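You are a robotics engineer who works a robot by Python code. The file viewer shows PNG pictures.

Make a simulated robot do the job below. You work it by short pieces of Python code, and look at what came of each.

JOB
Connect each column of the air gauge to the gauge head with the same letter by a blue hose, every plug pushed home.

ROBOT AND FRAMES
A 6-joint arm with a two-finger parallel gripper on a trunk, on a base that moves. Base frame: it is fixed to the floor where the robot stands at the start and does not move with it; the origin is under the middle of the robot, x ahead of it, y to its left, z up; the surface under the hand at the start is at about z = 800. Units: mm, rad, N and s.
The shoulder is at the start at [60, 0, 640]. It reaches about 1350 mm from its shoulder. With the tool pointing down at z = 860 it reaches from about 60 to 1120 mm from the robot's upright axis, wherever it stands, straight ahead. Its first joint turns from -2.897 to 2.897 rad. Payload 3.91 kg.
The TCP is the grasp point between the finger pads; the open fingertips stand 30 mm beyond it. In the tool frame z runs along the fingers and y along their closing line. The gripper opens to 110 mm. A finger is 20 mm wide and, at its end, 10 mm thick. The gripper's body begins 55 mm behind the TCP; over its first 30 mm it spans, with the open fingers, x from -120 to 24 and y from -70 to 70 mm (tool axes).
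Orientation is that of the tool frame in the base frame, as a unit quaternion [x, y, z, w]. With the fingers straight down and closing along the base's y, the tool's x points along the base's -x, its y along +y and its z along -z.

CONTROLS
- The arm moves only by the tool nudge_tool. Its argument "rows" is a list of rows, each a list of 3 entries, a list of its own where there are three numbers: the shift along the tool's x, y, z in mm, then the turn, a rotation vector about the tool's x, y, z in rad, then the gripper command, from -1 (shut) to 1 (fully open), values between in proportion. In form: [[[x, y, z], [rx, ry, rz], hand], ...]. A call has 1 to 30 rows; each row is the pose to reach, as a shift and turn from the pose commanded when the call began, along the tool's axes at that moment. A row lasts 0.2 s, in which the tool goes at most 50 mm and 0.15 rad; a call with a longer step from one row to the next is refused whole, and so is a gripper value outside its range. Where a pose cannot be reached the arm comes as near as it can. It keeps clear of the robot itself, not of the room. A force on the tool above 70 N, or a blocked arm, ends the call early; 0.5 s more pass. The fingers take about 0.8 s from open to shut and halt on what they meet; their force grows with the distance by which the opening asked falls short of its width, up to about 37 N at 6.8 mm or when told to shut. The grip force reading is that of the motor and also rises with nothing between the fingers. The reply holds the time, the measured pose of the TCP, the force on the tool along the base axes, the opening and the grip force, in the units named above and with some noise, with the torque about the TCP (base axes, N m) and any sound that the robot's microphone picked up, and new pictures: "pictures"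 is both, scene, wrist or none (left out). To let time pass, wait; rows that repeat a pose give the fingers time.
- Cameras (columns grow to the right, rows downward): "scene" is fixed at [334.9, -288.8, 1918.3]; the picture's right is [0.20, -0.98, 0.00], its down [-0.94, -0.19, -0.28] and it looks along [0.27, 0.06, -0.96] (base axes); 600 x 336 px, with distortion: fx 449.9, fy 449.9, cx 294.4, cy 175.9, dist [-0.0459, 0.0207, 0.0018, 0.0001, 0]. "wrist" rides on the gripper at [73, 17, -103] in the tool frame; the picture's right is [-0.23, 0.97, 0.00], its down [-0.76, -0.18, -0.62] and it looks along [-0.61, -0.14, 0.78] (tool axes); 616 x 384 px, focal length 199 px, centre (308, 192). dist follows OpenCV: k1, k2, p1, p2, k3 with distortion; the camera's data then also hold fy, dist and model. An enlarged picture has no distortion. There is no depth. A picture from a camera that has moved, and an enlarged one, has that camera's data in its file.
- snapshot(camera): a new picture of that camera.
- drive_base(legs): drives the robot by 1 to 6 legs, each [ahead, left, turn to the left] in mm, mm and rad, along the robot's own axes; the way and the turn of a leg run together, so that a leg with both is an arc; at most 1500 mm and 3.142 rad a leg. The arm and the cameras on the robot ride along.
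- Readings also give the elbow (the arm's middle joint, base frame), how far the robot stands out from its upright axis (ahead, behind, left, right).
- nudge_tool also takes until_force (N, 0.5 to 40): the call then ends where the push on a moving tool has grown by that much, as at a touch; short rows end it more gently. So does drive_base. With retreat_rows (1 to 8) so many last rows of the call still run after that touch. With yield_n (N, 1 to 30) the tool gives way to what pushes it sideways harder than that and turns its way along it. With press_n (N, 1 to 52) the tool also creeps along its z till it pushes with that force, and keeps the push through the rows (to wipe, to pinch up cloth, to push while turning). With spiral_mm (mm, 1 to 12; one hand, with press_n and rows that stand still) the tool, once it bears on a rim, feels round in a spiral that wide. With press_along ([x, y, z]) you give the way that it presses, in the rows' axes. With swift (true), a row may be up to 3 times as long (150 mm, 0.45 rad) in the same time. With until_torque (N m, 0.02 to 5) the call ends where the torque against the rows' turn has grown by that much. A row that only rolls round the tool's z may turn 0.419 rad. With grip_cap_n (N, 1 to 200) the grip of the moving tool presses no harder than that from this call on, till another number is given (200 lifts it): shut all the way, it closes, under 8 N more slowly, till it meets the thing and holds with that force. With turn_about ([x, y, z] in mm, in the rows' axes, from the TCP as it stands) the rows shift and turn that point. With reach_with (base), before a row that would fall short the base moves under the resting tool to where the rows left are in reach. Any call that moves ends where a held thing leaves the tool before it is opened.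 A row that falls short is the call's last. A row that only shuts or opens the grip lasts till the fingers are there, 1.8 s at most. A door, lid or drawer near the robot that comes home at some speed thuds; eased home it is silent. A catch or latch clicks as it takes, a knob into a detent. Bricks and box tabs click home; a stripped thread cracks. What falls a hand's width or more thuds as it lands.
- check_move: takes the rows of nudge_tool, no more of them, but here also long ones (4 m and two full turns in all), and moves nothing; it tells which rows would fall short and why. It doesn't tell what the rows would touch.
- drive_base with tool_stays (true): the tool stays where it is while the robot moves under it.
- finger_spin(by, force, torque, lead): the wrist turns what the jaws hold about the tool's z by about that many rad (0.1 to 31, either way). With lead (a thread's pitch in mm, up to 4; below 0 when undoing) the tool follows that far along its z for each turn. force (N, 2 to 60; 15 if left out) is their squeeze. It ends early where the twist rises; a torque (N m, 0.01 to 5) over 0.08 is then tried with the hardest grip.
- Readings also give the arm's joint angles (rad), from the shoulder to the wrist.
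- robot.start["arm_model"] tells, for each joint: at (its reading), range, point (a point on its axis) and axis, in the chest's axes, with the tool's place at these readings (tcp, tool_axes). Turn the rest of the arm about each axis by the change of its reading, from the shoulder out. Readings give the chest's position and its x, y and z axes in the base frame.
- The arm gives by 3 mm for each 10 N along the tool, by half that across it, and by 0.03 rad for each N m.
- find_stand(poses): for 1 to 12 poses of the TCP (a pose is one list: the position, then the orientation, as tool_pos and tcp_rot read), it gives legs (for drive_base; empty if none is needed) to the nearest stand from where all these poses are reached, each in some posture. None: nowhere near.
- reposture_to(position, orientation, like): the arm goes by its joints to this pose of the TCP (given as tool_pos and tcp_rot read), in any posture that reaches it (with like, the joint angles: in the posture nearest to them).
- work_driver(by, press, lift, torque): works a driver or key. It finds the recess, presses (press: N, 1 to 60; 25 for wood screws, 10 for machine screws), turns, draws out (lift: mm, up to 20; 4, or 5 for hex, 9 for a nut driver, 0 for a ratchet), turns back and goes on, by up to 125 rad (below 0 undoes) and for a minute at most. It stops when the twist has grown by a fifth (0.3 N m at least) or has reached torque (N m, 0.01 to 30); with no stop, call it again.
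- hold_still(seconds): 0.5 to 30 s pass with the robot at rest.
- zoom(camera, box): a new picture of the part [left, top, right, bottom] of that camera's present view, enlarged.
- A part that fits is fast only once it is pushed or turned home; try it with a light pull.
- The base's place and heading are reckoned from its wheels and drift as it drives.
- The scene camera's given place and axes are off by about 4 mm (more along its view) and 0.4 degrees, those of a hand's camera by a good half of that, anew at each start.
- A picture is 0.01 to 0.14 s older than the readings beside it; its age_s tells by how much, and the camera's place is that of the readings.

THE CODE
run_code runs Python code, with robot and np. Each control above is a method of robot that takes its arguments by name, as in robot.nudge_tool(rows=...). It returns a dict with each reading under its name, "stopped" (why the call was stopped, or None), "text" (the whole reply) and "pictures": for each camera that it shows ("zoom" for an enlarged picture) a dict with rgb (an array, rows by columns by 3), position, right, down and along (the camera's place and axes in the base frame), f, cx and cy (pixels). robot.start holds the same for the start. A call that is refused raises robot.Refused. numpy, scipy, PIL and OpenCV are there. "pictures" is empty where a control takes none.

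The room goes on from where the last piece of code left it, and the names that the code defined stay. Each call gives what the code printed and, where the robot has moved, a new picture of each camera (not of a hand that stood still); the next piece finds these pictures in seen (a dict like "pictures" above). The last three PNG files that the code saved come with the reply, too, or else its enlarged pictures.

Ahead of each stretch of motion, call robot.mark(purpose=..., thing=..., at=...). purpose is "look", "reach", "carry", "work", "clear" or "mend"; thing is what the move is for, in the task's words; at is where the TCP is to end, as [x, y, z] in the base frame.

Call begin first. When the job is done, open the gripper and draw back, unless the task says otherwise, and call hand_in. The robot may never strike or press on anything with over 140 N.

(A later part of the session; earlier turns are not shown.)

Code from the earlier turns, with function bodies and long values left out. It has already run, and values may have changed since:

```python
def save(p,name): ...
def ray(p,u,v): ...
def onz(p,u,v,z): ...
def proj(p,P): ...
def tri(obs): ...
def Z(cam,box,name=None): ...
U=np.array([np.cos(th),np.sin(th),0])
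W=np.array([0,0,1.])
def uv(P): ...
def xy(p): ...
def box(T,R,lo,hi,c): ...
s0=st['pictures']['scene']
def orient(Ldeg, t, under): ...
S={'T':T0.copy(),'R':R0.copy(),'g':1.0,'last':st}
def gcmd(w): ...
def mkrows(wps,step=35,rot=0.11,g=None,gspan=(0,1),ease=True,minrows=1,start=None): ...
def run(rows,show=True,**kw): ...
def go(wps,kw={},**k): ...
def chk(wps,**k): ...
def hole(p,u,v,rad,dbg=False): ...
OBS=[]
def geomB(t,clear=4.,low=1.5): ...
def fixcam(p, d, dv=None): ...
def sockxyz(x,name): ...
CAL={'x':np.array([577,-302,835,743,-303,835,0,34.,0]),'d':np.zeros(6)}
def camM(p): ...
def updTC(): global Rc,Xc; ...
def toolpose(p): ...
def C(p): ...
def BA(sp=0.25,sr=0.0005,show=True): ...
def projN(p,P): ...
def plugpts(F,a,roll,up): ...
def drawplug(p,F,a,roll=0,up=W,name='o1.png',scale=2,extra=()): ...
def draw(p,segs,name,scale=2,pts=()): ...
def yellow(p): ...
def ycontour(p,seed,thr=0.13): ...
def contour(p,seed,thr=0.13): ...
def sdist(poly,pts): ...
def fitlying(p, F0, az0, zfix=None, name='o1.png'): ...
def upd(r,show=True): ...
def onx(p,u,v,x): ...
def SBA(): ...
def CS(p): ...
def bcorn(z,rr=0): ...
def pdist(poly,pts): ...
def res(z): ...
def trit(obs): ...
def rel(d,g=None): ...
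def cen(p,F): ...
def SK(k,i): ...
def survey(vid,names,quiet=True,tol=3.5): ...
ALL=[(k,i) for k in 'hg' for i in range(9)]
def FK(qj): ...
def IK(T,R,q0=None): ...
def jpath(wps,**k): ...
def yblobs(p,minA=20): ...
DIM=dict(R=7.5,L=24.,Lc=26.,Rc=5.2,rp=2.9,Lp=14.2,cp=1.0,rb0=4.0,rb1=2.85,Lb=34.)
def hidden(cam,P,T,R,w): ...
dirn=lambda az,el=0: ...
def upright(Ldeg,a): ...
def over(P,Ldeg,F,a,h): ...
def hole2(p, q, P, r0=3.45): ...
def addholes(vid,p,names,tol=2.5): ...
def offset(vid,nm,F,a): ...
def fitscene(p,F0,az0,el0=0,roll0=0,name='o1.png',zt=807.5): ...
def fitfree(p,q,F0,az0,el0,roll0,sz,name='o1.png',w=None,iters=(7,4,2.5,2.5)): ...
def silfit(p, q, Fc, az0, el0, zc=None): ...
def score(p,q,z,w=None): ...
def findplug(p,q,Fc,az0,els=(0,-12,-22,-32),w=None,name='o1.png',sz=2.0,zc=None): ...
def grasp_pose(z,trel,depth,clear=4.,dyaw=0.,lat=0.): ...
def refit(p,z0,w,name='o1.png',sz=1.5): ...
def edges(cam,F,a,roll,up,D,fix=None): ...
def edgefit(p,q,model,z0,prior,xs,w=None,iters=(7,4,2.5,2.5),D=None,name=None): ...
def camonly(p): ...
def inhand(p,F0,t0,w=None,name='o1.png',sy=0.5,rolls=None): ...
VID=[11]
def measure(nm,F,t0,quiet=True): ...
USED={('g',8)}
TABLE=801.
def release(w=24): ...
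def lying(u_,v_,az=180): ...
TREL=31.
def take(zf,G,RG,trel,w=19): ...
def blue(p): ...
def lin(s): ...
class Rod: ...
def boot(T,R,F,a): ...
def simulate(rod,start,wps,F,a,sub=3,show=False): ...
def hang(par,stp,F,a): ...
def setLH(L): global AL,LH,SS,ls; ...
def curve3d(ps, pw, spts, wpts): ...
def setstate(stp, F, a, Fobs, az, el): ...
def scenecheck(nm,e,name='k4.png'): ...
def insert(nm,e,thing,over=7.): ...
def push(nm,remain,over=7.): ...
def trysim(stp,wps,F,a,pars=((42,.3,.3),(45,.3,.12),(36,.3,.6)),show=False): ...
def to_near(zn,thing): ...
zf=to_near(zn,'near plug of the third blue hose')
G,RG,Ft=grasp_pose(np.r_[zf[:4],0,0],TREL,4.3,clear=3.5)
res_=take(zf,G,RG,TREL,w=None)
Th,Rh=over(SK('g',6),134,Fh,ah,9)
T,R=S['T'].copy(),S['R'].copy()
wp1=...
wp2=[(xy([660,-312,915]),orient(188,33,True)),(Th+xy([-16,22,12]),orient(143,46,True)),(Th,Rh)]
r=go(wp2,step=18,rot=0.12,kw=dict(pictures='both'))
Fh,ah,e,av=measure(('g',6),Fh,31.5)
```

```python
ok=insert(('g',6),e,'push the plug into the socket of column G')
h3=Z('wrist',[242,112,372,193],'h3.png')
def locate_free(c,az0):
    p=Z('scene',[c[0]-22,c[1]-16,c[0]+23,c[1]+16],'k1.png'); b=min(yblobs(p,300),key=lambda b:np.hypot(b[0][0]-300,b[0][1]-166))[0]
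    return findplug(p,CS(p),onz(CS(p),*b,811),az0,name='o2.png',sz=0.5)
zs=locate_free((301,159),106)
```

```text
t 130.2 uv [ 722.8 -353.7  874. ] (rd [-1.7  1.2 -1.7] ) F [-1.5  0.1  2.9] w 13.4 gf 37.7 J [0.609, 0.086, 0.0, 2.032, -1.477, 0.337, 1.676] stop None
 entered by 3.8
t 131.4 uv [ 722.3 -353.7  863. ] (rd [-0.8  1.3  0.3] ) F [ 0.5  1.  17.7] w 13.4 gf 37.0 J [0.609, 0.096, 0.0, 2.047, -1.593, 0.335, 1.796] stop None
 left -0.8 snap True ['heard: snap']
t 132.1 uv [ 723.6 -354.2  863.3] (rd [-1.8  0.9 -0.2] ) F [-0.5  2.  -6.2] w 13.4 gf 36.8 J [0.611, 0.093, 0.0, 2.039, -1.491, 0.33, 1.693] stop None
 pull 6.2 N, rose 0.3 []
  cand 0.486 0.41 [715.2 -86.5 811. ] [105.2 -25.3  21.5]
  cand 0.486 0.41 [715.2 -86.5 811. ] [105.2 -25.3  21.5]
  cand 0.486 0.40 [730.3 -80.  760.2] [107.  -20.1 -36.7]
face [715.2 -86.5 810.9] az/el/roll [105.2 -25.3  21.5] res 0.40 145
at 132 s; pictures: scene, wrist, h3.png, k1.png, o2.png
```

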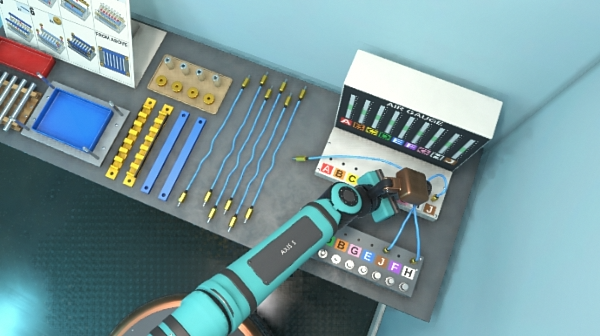

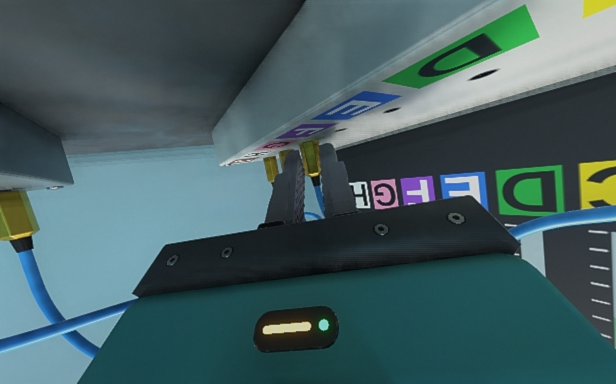

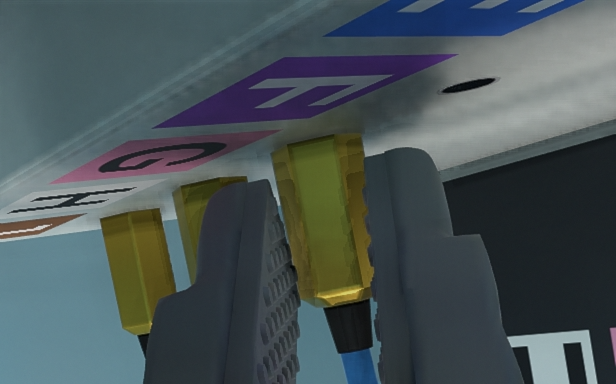

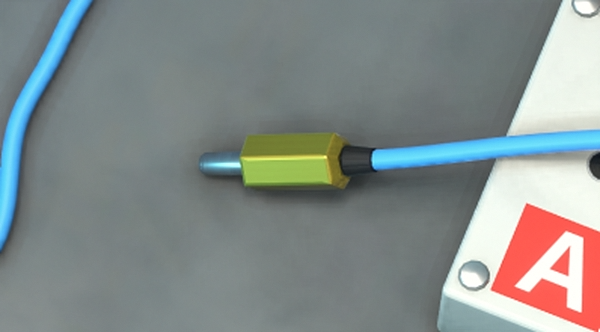

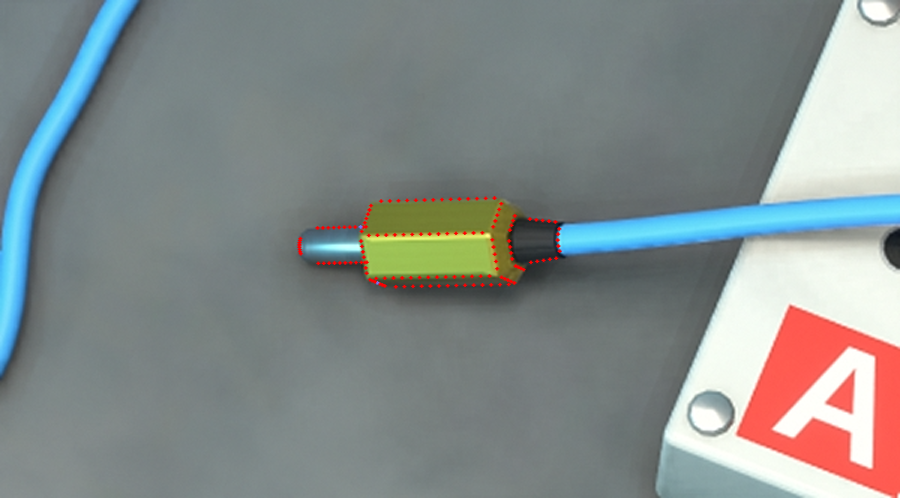

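```python
def to_free(zs,thing,trel=27.,depth=6.5):
    G,RG,Ft=grasp_pose(zs,trel,depth,clear=3.5); print('G',uv(G),'housing',uv(G+RG@[-125,0,-53]),'tips',[uv(G+RG@[x,0,30])[2].round(1) for x in(-10,10)])
    release(24); T,R=S['T'].copy(),S['R'].copy(); Lh=dirn(np.radians(138)); t0_=uv(T); g_=uv(G); azp=np.degrees(zs[3])
    robot.mark(purpose='reach',thing=thing,at=G.tolist())
    mid=xy([min(665,g_[0]-15),t0_[1]+.42*(g_[1]-t0_[1]),908])
    wp=[(T+Lh*30+W*8,R),(mid,orient(134+.25*(azp-134),40,True)),(G-dirn(zs[3])*22-U*8+W*62,orient(azp+.15*(134-azp),6,True)),(G+W*30,RG)]
    jpath(wp,step=27,rot=0.12)
    r=go(wp,step=27,rot=0.12,g=gcmd(22),kw=dict(pictures='both'))
    return Z('wrist',[252,106,372,181],'k2.png')
k2=to_free(zs,'free plug of the hose of column G')
zf=refit(k2,zs,22.5)
```

```text
G [718.6 -98.9 844.4] housing [ 751.8 -221.   893.8] tips [np.float64(814.1), np.float64(814.7)]
n 14 min [ 0.36 -0.03  1.72 -1.5   0.34  1.01] max [0.6  0.16 2.08 0.03 1.25 1.7 ] maxstep [0.03 0.04 0.06 0.26 0.12 0.22]
t 136.6 uv [715.7 -96.7 875.6] (rd [ 0.5 -1.5  1. ] ) F [ 0.6 -0.1 -0.1] w 22.1 gf 0.0 J [0.368, 0.147, 0.0, 1.759, 0.031, 1.241, 1.122] stop None
  rows 14 err [-2.9  2.2  1.2] mrad [ 0.9 -5.2 -0.1]
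face [714.8 -84.4 808.2] az/el/roll [105.1 -25.4  19.3] res 0.26 147
at 137 s; pictures: scene, wrist, k2.png, o1.png
```

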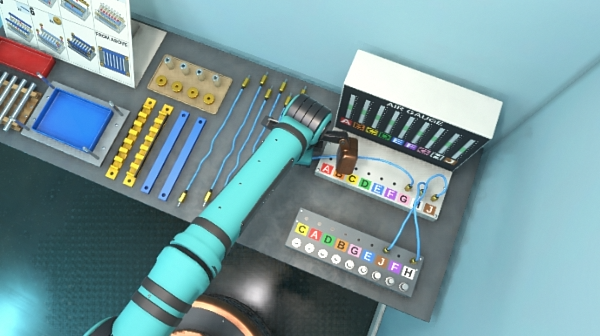

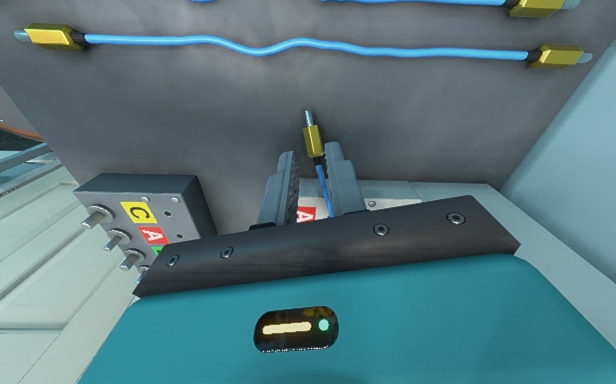

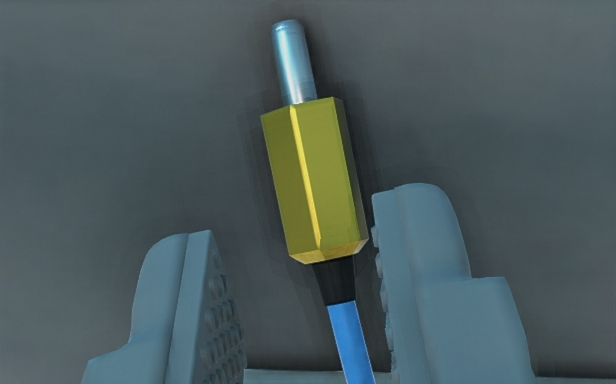

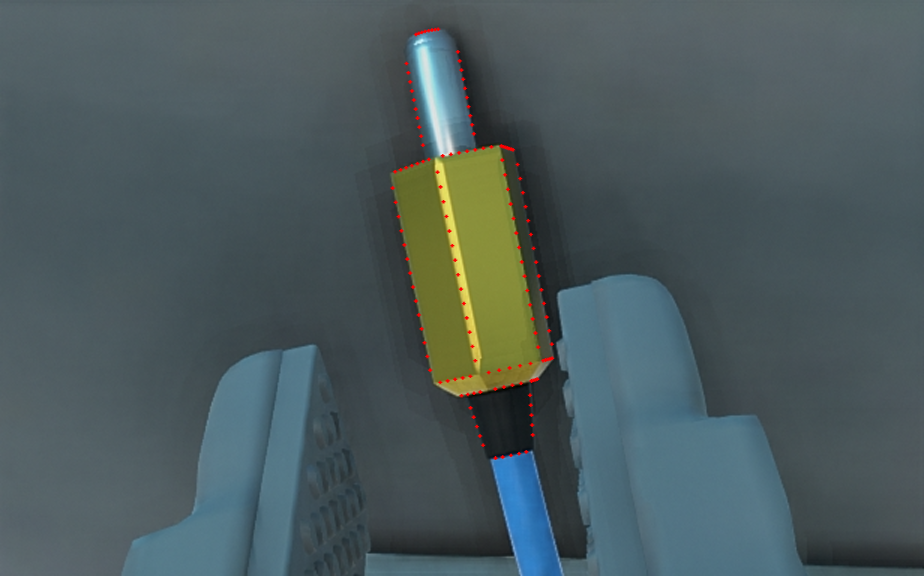

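```python
G,RG,Ft=grasp_pose(zf,27,6.5,clear=3.5); print('to go',uv(G-S['T']))
res_=take(zf,G,RG,27,w=None)
```

```text
to go [  2.5  -0.1 -33.9]
t 138.5 uv [719.6 -98.4 841.6] (rd [0.4 0.3 0.1] ) F [ 0.3 -0.9  0.2] w 22.1 gf 0.1 J [0.367, 0.169, 0.0, 1.794, 0.026, 1.189, 1.124] stop None
face [715.8 -86.1 808.3] az/el/roll [105.2 -25.8  19.4] res 0.17 147
 before closing: F [12.  -0.3 33.6] trel 27.4 clear 3.5 depth 6.9
t 139.0 uv [719.  -96.1 843.1] (rd [-0.  -1.2 -1.6] ) F [-0.4  0.3  0.8] w 11.8 gf 37.3 J [0.367, 0.169, 0.0, 1.794, 0.028, 1.19, 1.124] stop None
F [11.66  0.03 33.58] pitch/yaw/roll [26.18  0.32 25.88] clear 3.1 depth 6.3 tip [24.23  0.1  39.76] spread [0.01 0.   0.02] res 0.18 82
at 139 s; pictures: scene, wrist, o2.png, o1.png
```

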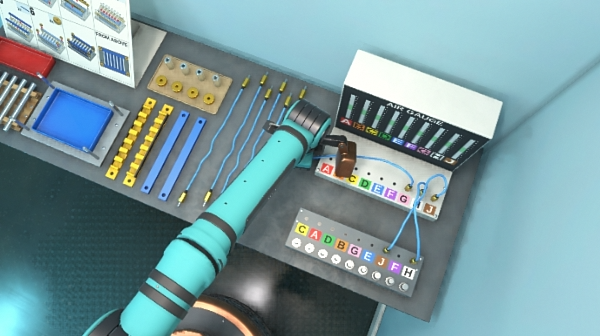

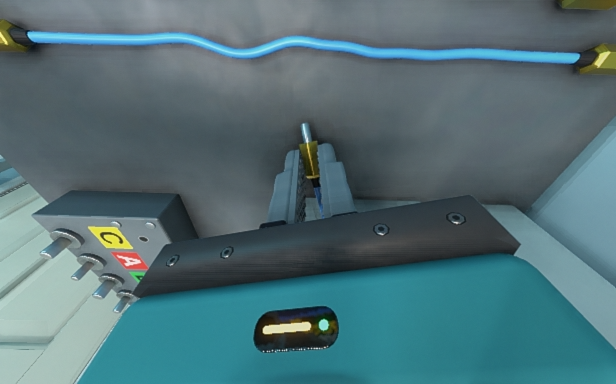

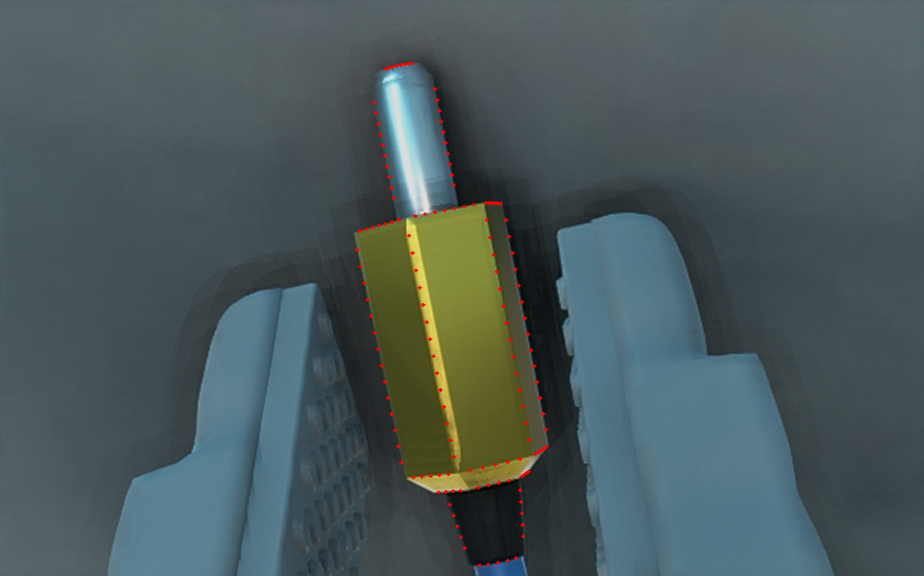

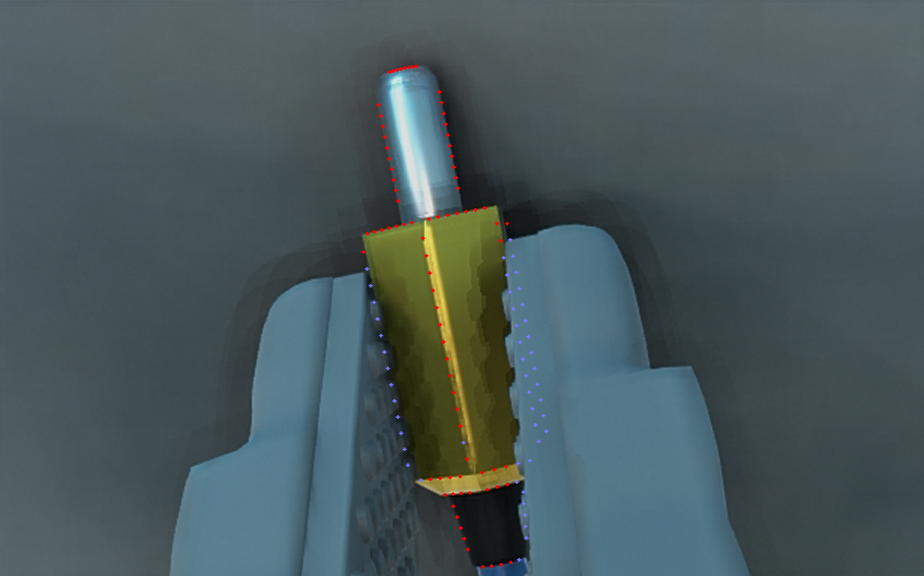

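```python
def measure(nm,F,a,quiet=True):
    vid=VID[0]; VID[0]+=1
    n=survey(vid,[n for n in ALL if n not in USED],quiet=quiet); BA(sp=0.8,sr=0.001,show=False)
    with np.printoptions(precision=2): print('dv',uv(CAL['dv'].get(vid,np.zeros(6))[:3]),[o[2] for o in OBS if o[0]==vid])
    p=Z('wrist',[252,114,372,189]); F2,a2_,z=inhand(p,F,np.degrees(np.arctan2(a[2],a[0])))
    print(' tip moved in hand',(F2+14*a2_)-(F+14*a))
    print(' old:',end=''); offset(vid,nm,F,a); print(' new:',end=''); e,av=offset(vid,nm,F2,a2_); return F2,a2_,e,av
def to_head(i,thing,vias=None,L=180):
    Th,Rh=over(SK('h',i),L,Fh,ah,10.5); robot.mark(purpose='carry',thing=thing,at=Th.tolist())
    T,R=S['T'].copy(),S['R'].copy(); t_=uv(T); h_=uv(Th); az=np.degrees(np.arctan2(*uv(R[:,0])[1::-1]))
    if vias is None: vias=[(xy([(t_[0]+h_[0])/2-10,t_[1]+.5*(h_[1]-t_[1]),925]),orient(az+.5*(L-az),32,True)),(Th+xy([4,np.clip(.08*(t_[1]-h_[1]),-15,15),22]),orient(L-.06*(L-az),60,True))]
    wp=[(T+xy([-4,-4,36]),R)]+vias+[(Th,Rh)]; jpath(wp,step=25,rot=0.12)
    r=go(wp,step=25,rot=0.12,kw=dict(pictures='both')); print([l for l in r['text'].split('\n') if 'reach' in l])
Fh,ah,zh=res_
to_head(4,'free plug of hose G to head G')
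k3=Z('scene',[330,140,470,290],'k3.png')
F2,a2_,e,av=measure(('h',4),Fh,ah)
scenecheck(('h',4),e)
```

```text
n 19 min [ 0.36 -0.23  1.74 -0.29  0.36 -1.94] max [0.99 0.17 2.29 1.52 1.26 1.13] maxstep [0.07 0.05 0.06 0.41 0.13 0.49]
t 143.5 uv [ 552.3 -306.4  882. ] (rd [-1.7  0.8  1.1] ) F [-0.8 -0.3 -0.2] w 11.8 gf 36.8 J [0.997, -0.154, 0.0, 2.299, 1.529, 0.698, -1.943] stop None
  rows 19 err [ 1.7 -1.3 -2.9] mrad [ 2.8  0.2 -2.8]
[]
dv [-0.7   0.27 -0.  ] [('h', 2), ('h', 3), ('h', 5), ('h', 7)]
F [11.71 -0.06 33.87] pitch/yaw/roll [26.13  0.25 29.49] clear 3.2 depth 6.1 tip [24.28 -0.   40.04] spread [0.01 0.   0.02] res 0.26 71
 tip moved in hand [ 0.1 -0.1  0.3]
 old:tip-socket uv [ 0.97 -0.99  7.49] in L,y [-0.97 -1.  ] axis [ -0.01   0.19 -57.3 ]
 new:tip-socket uv [ 1.19 -1.09  7.32] in L,y [-1.2  -1.11] axis [ -0.06   0.12 -57.3 ]
at 144 s; pictures: scene, wrist, k3.png, o1.png, k4.png
```

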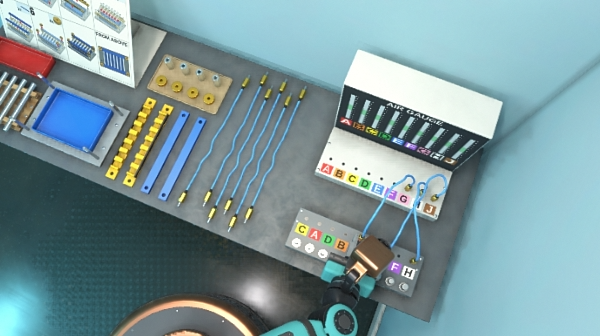

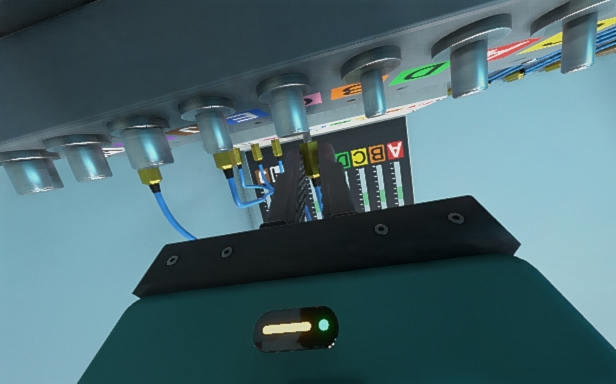

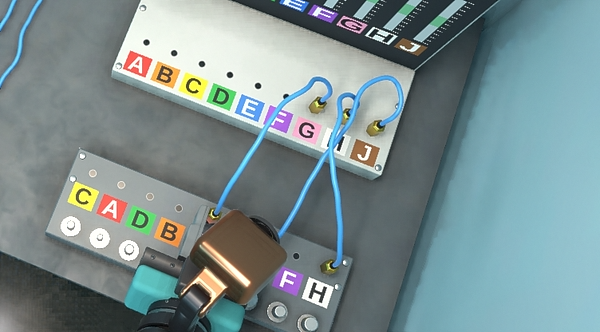

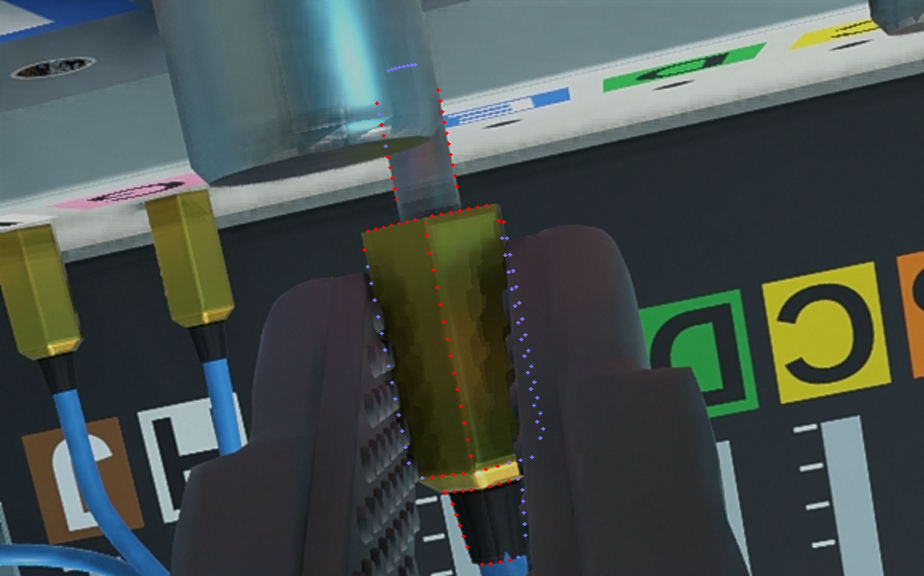

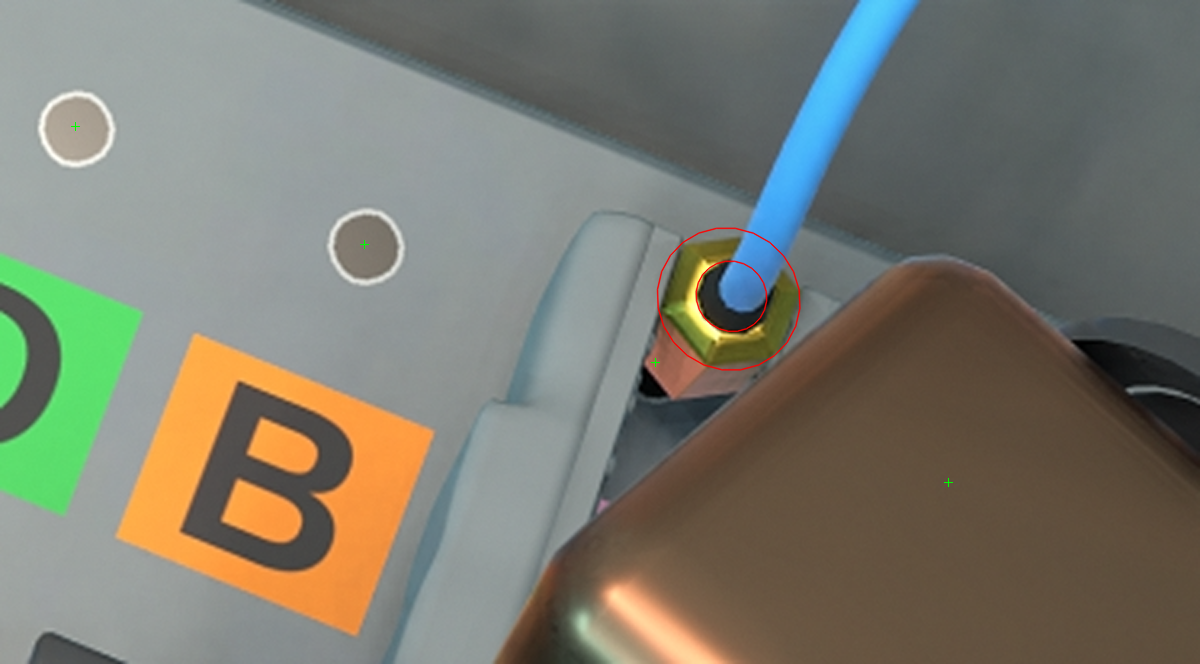

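```python
ok=insert(('h',4),e-0.8*U,'push the plug into the socket of head G')
h3=Z('wrist',[200,105,400,230],'h3.png')
def locate_near(u_,v_):
    c=proj(CS(s0),xy([u_+12,v_,807.5])); p=Z('scene',[c[0]-22,c[1]-16,c[0]+23,c[1]+16],'k5.png')
    return findplug(p,CS(p),xy([u_+12,v_,807.5]),180,els=(0,),name=None,sz=0.3,zc=807.5)
zn=locate_near(522.5,-30)
```

```text
t 145.1 uv [ 552.  -304.6  869.9] (rd [-2.7  0.1  1.4] ) F [-0.1  4.4  2.6] w 11.8 gf 36.6 J [0.998, -0.141, 0.0, 2.314, 1.566, 0.705, -1.991] stop None
 entered by 4.7
t 146.3 uv [ 551.1 -305.5  858.7] (rd [-1.4  1.5  1.1] ) F [ 1.6  0.1 15.5] w 11.8 gf 37.0 J [0.998, -0.131, 0.0, 2.334, 1.618, 0.705, -2.053] stop None
 left -2.0 snap True ['heard: snap']
t 147.2 uv [ 551.  -304.9  861.8] (rd [-2.  -0.  -0.2] ) F [ 0.4  0.7 -8.4] w 11.8 gf 37.1 J [0.995, -0.134, 0.0, 2.327, 1.581, 0.696, -2.014] stop None
 pull 8.4 N, rose 3.1 []
  cand 0.542 0.45 [523.4 -30.  807.4] [179.9  -0.5   1.5]
  cand 0.441 0.28 [523.4 -30.  807.4] [179.9  -0.4 -23.8]
  cand 0.441 0.27 [523.4 -30.  807.4] [179.9  -0.4  36.2]
face [523.4 -30.  807.3] az/el/roll [179.9  -0.5   1.5] res 0.42 143
at 147 s; pictures: scene, wrist, h3.png, k5.png
```

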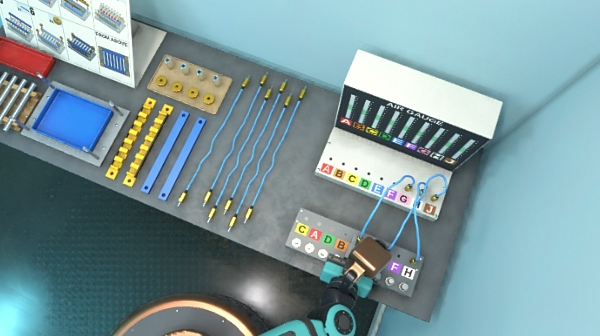

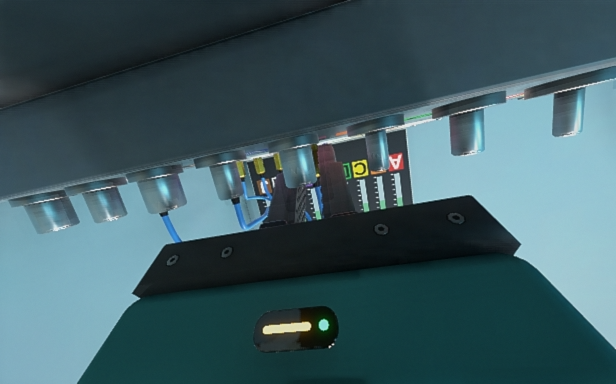

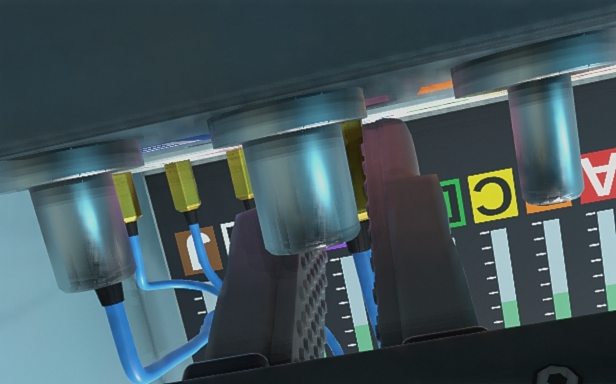

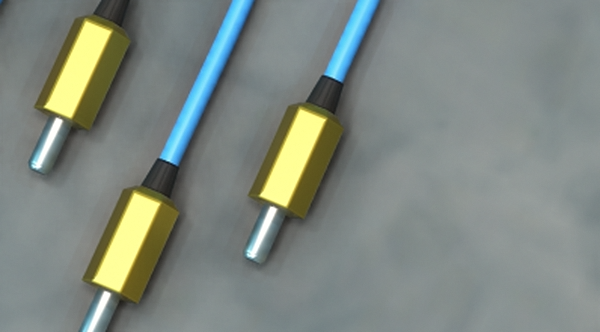

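```python
zf=to_near(zn,'near plug of the fourth blue hose')
k3=Z('scene',[340,150,470,290],'k3.png')
```

```text
t 152.3 uv [549.6 -28.8 857.1] (rd [0.2 1.1 0.2] ) F [-0.9 -0.5 -0.3] w 21.8 gf 0.1 J [0.26, 0.061, 0.0, 1.957, -0.035, 1.667, -0.056] stop None
  rows 18 err [-1.3  1.2 -0.5] mrad [-4.1  6.  -0.8]
face [523.2 -30.3 807.7] az/el/roll [180.   -0.2  -3. ] res 0.28 141
at 152 s; pictures: scene, wrist, k2.png, k3.png
```

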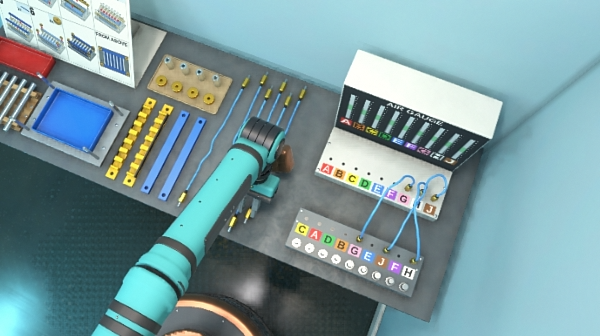

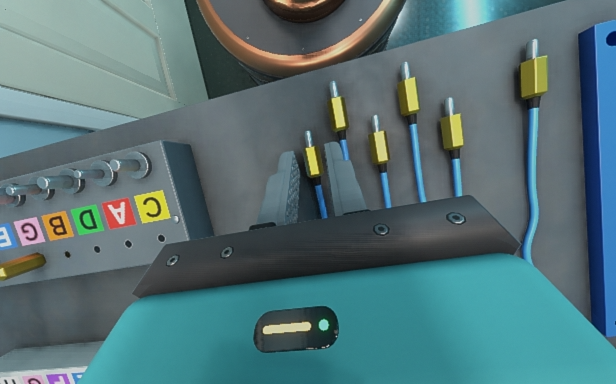

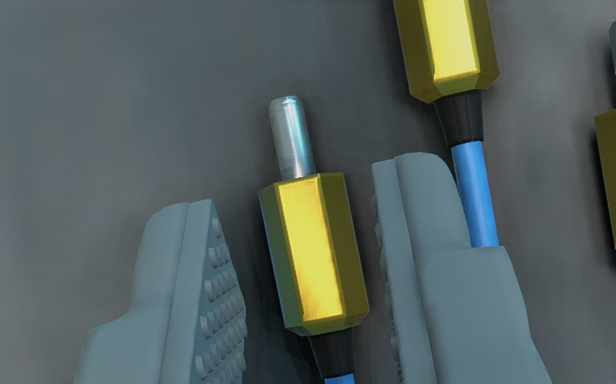

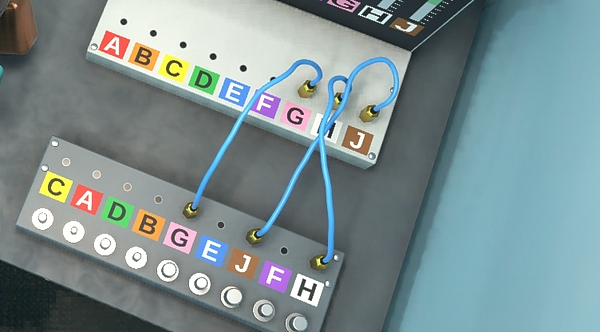

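```python
G,RG,Ft=grasp_pose(np.r_[zf[:4],0,0],TREL,4.5,clear=3.5); print('to go',uv(G-S['T']))
res_=take(zf,G,RG,TREL,w=None)
```

```text
to go [  1.1  -1.5 -23. ]
t 153.7 uv [547.5 -30.2 833.2] (rd [ 3.3 -0.2 -0.7] ) F [ 0.2  0.4 -0.3] w 21.8 gf 0.1 J [0.265, 0.073, 0.0, 1.986, -0.035, 1.616, -0.059] stop None
face [520.9 -29.4 807.3] az/el/roll [180.1  -0.    0.3] res 0.16 136
 before closing: F [ 9.5  0.7 35.9] trel 30.8 clear 2.6 depth 4.9
t 154.4 uv [549.1 -31.4 832.9] (rd [ 2.7  2.3 -0.7] ) F [-0.1 -0.5  0.2] w 13.5 gf 37.6 J [0.265, 0.075, 0.0, 1.984, -0.035, 1.616, -0.061] stop None
F [ 9.68 -0.17 35.93] pitch/yaw/roll [30.9   0.21 -3.51] clear 2.8 depth 5.0 tip [21.69 -0.11 43.12] spread [0. 0. 0.] res 0.19 96
at 154 s; pictures: scene, wrist, o2.png, o1.png
```

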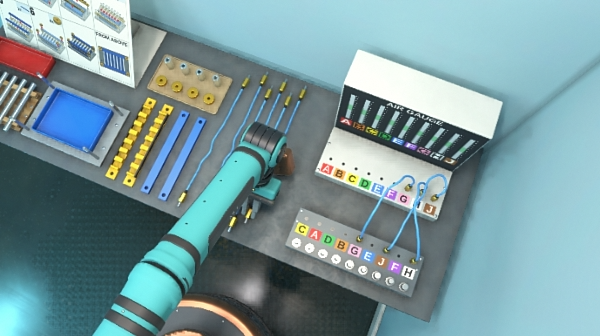

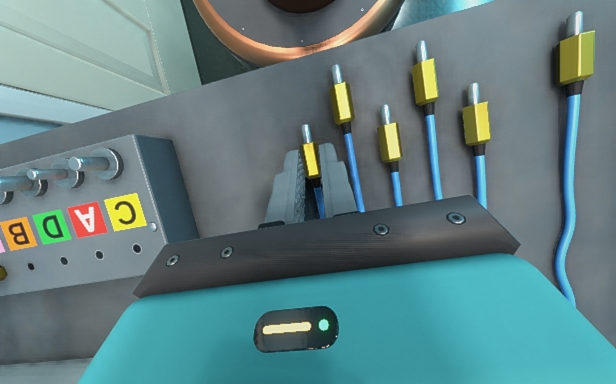

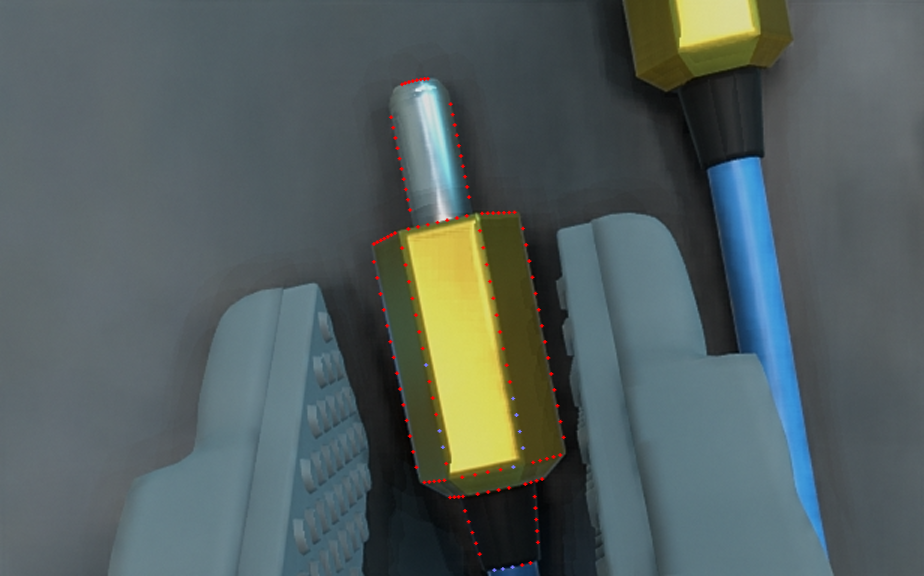

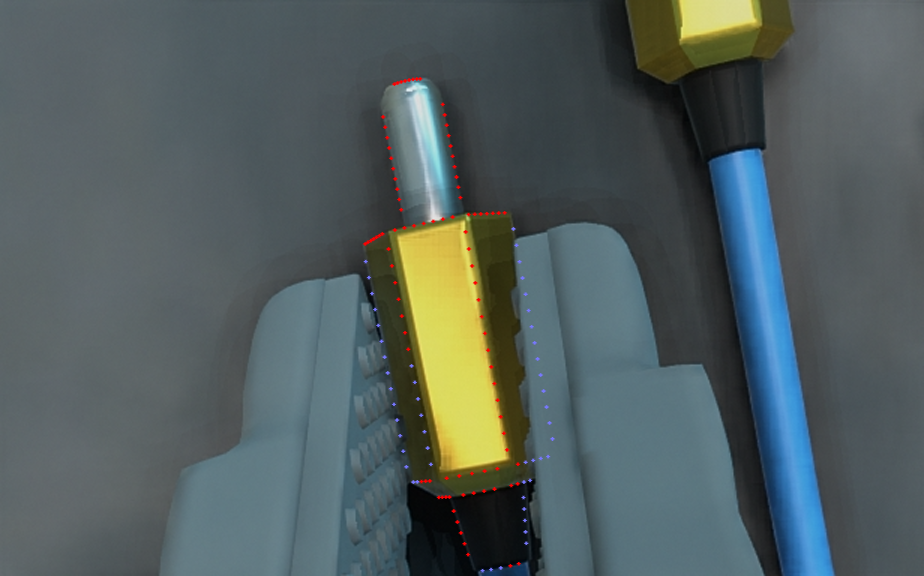

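```python
Fh,ah,zh=res_
Th,Rh=over(SK('g',5),134,Fh,ah,9)
T,R=S['T'].copy(),S['R'].copy()
robot.mark(purpose='carry',thing='fourth blue hose to column F',at=Th.tolist())
wp1=[(T+xy([-3,-2,40]),R),(xy([485,-45,965]),orient(3,12,False)),(xy([428,-75,1030]),orient(187,10,True)),(xy([480,-175,1000]),orient(210,10,True)),(xy([585,-235,950]),orient(218,14,True))]
wp2=[(xy([650,-245,915]),orient(183,33,True)),(Th+xy([-24,38,10]),orient(141,47,True)),(Th,Rh)]
trysim((T,R),wp1+wp2,Fh,ah)
r=go(wp1,step=28,rot=0.12,kw=dict(pictures='scene'))
o=jpath(wp2,step=18,rot=0.12); chk(wp2,step=18,rot=0.12)
k3=Z('scene',[255,120,455,270],'k3.png')
```

```text
(42, 0.3, 0.3) [707. -54. 807.  97. -17.]
(45, 0.3, 0.12) [782. -63. 807.  82. -18.]
(36, 0.3, 0.6) [694. -45. 807.  99. -14.]
t 158.9 uv [ 588.8 -233.5  951.9] (rd [-0.2 -0.8 -1.4] ) F [ 0.4 -0.4  0.1] w 13.5 gf 37.2 J [0.709, -0.051, 0.0, 1.857, 0.239, 1.243, -1.246] stop None
  rows 20 err [3.8 1.5 1.9] mrad [-2.6 -6.3 -1.1]
n 17 min [ 0.55 -0.05  1.86 -1.43  0.37 -1.21] max [0.71 0.07 2.03 0.43 1.21 1.66] maxstep [0.02 0.02 0.02 0.3  0.09 0.32]
every row is in reach
at 160 s; pictures: scene, wrist, k3.png
```

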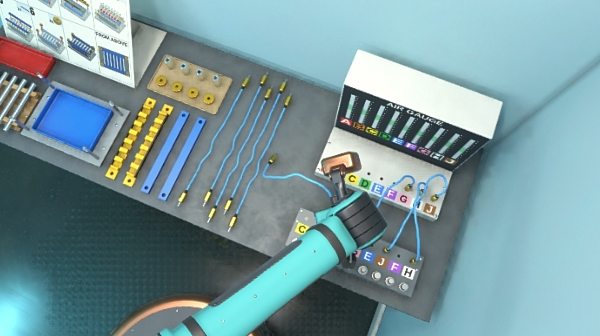

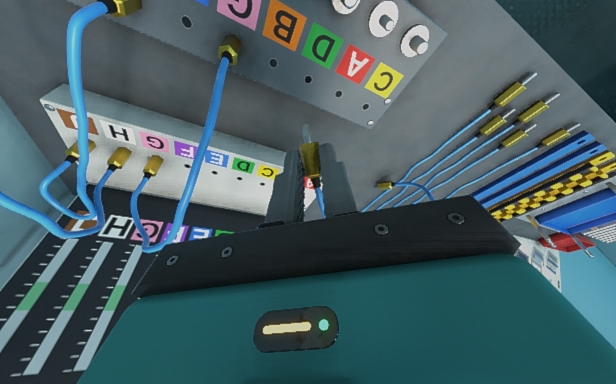

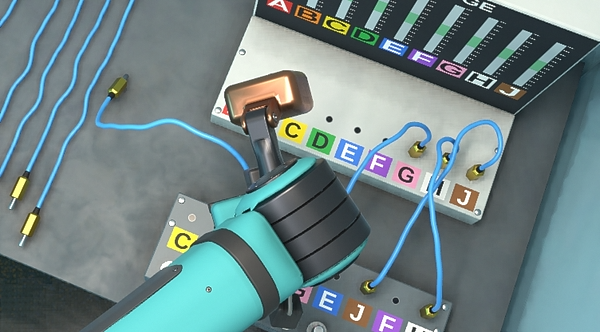

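```python
r=go(wp2,step=18,rot=0.12,kw=dict(pictures='both')); print([l for l in r['text'].split('\n') if 'reach' in l])
k3=Z('scene',[255,120,455,270],'k3.png')
F2,a2_,e,av=measure(('g',5),Fh,ah)
```

```text
t 163.6 uv [ 721.5 -320.3  884. ] (rd [-0.6 -0.   0.6] ) F [-0.4  0.   0.5] w 13.5 gf 36.8 J [0.559, 0.056, 0.0, 2.044, -1.421, 0.375, 1.642] stop None
  rows 17 err [-1.5 -0.2 -1.1] mrad [3.5 4.4 5.5]
[]
dv [ 0.37 -0.12  0.03] [('g', 3), ('g', 4), ('g', 5)]
F [ 9.82 -0.12 35.92] pitch/yaw/roll [30.68 -0.36 -1.77] clear 2.9 depth 5.0 tip [21.86 -0.21 43.06] spread [0.01 0.   0.01] res 0.26 96
 tip moved in hand [ 0.2 -0.1 -0.1]
 old:tip-socket uv [-1.16 -0.14  7.74] in L,y [ 0.71 -0.96] axis [ -0.25   0.24 -57.3 ]
 new:tip-socket uv [-1.32 -0.11  7.62] in L,y [ 0.84 -1.05] axis [ -0.81   0.01 -57.29]
at 164 s; pictures: scene, wrist, k3.png, o1.png
```

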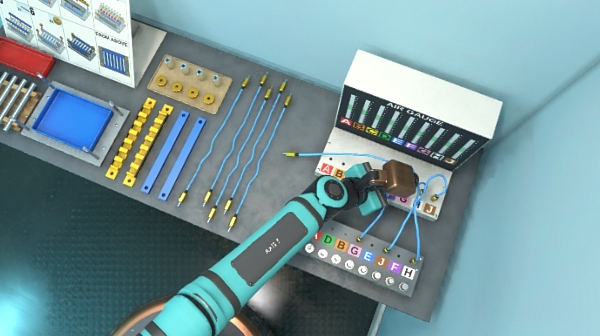

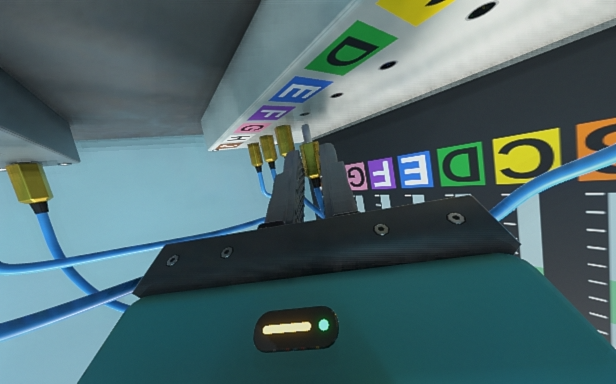

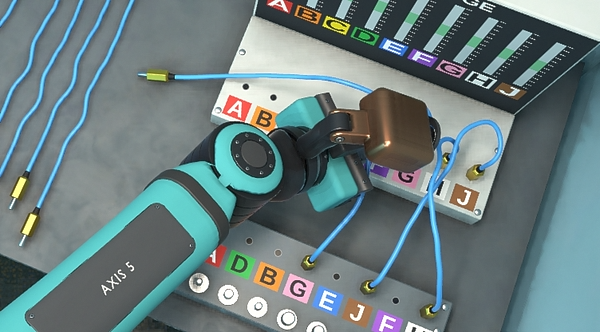

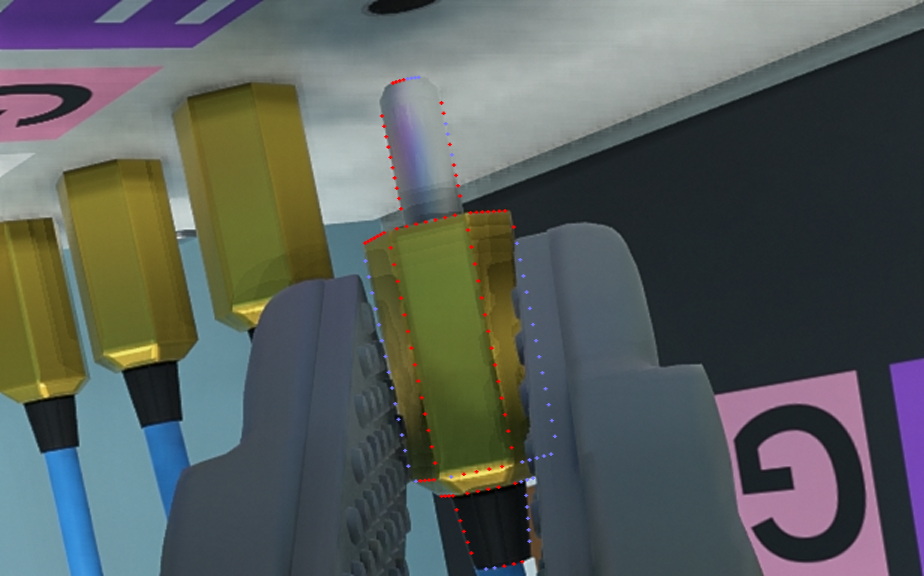

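```python
ok=insert(('g',5),e,'push the plug into the socket of column F')
h3=Z('wrist',[232,112,372,200],'h3.png')
zs=locate_free((291,155),104)
```

```text
t 165.2 uv [ 724.7 -320.5  872.9] (rd [-2.4  0.9 -1.6] ) F [-1.8 -1.2  3.7] w 13.5 gf 37.0 J [0.557, 0.068, 0.0, 2.056, -1.492, 0.375, 1.717] stop None
 entered by 3.5
t 166.4 uv [ 723.9 -318.6  862. ] (rd [-2.2  0.3 -0.2] ) F [ 0.6  1.8 16.5] w 13.5 gf 36.9 J [0.557, 0.077, 0.0, 2.073, -1.595, 0.372, 1.824] stop None
 left -0.4 snap True ['heard: snap']
t 167.4 uv [ 724.2 -321.4  861.5] (rd [-1.5  1.5 -0.5] ) F [ 0.2  2.1 -5.9] w 13.5 gf 37.3 J [0.56, 0.073, 0.0, 2.065, -1.501, 0.365, 1.731] stop None
 pull 5.9 N, rose -0.5 []
  cand 0.518 0.31 [726.7 -53.8 791.3] [108.4 -12.8 -17.4]
  cand 0.509 0.29 [721.2 -56.6 809.4] [107.5 -15.5  39.2]
  cand 0.509 0.29 [721.2 -56.6 809.4] [107.5 -15.5 -20.8]
face [726.7 -53.8 791.3] az/el/roll [108.4 -12.8 -17.4] res 0.31 146
at 167 s; pictures: scene, wrist, h3.png, k1.png, o2.png
```

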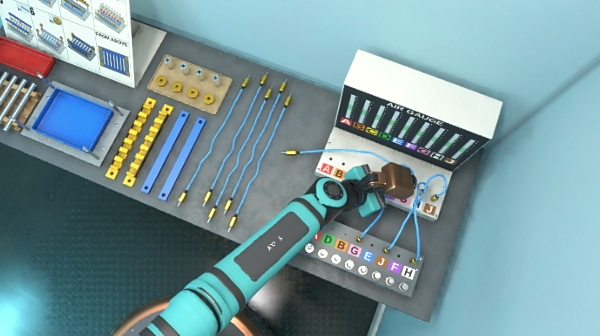

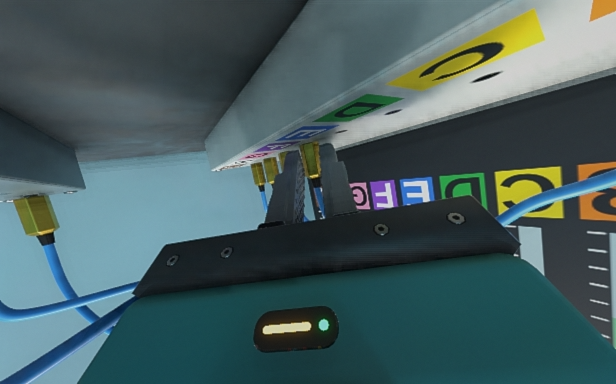

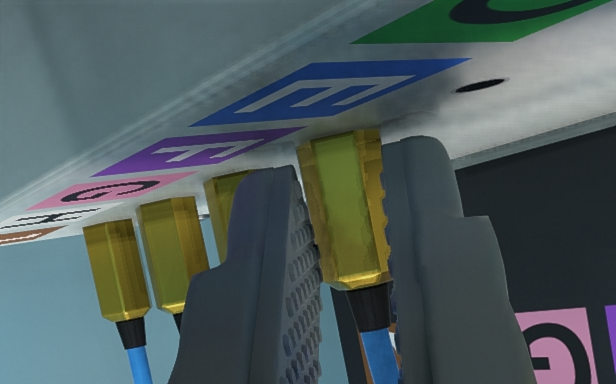

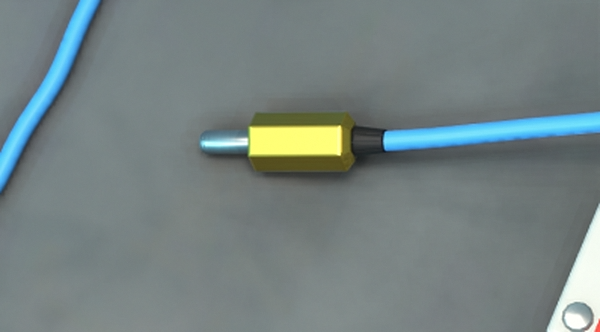

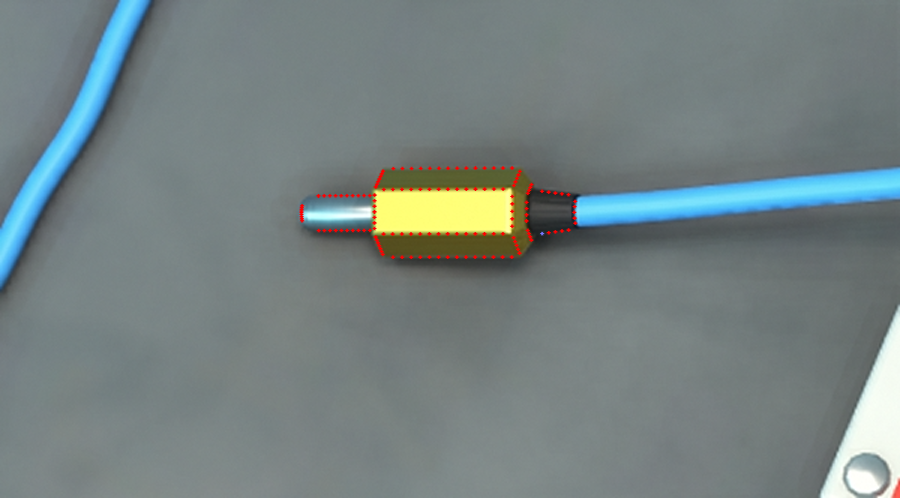

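```python
def locate_free(c,az0):
    p=Z('scene',[c[0]-22,c[1]-16,c[0]+23,c[1]+16],'k1.png'); b=min(yblobs(p,300),key=lambda b:np.hypot(b[0][0]-300,b[0][1]-166))[0]
    q=CS(p); z=findplug(p,q,onz(q,*b,811),az0,name=None,sz=0.5)
    zt=TABLE+max(7.0,2.5+14*np.sin(-z[4])); z[:3]=onz(q,*proj(q,z[:3]),zt); z0=z.copy()
    z,md,n=edgefit(p,q,lambda z:(z[:3],dirn(z[3],z[4]),z[5],W,DIM),z0,lambda z:np.r_[(z[2]-zt)/.3,(z[4]-z0[4])/.3,(z[5]-z0[5])/.5],[1,1,3,.03,.05,.05],iters=(2.5,2.5))
    print('FREE',uv(z[:3]),np.degrees(z[3:])); return z
zs=locate_free((291,153),107)
k2=to_free(zs,'free plug of the hose of column F')
zf=refit(k2,zs,22.5)
k3=Z('scene',[340,140,470,280],'k3.png')
```

```text
cand 0.512 0.41 [721.3 -56.6 809.3] [107.6 -15.3 -18.3]
  cand 0.511 0.42 [721.2 -56.6 809.3] [107.6 -15.4 -18.3]
  cand 0.511 0.42 [720.8 -56.8 811. ] [107.5 -15.6 -18.3]
face [721.3 -56.5 809.1] az/el/roll [107.6 -15.4 -18.3] res 0.40 146
FREE [721.7 -56.4 807.9] [107.7 -15.2 -18.3]
G [727.3 -74.1 838.7] housing [ 767.7 -201.   864.9] tips [np.float64(807.2), np.float64(811.3)]
n 15 min [ 0.32 -0.05  1.71 -1.51  0.38  1.03] max [0.55 0.2  2.1  0.19 1.33 1.74] maxstep [0.03 0.04 0.06 0.27 0.12 0.22]
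t 171.7 uv [728.4 -71.9 867.6] (rd [-0.2 -0.4 -0.5] ) F [-0.3 -0.5  0.7] w 22.3 gf 0.0 J [0.375, 0.19, 0.0, 1.726, 0.187, 1.314, 1.023] stop None
  rows 15 err [ 1.   2.2 -1. ] mrad [ -2.4 -10.3   2.2]
face [721.4 -53.9 807.7] az/el/roll [107.9 -14.6 -17.7] res 0.19 126
at 172 s; pictures: scene, wrist, k2.png, o1.png, k3.png
```

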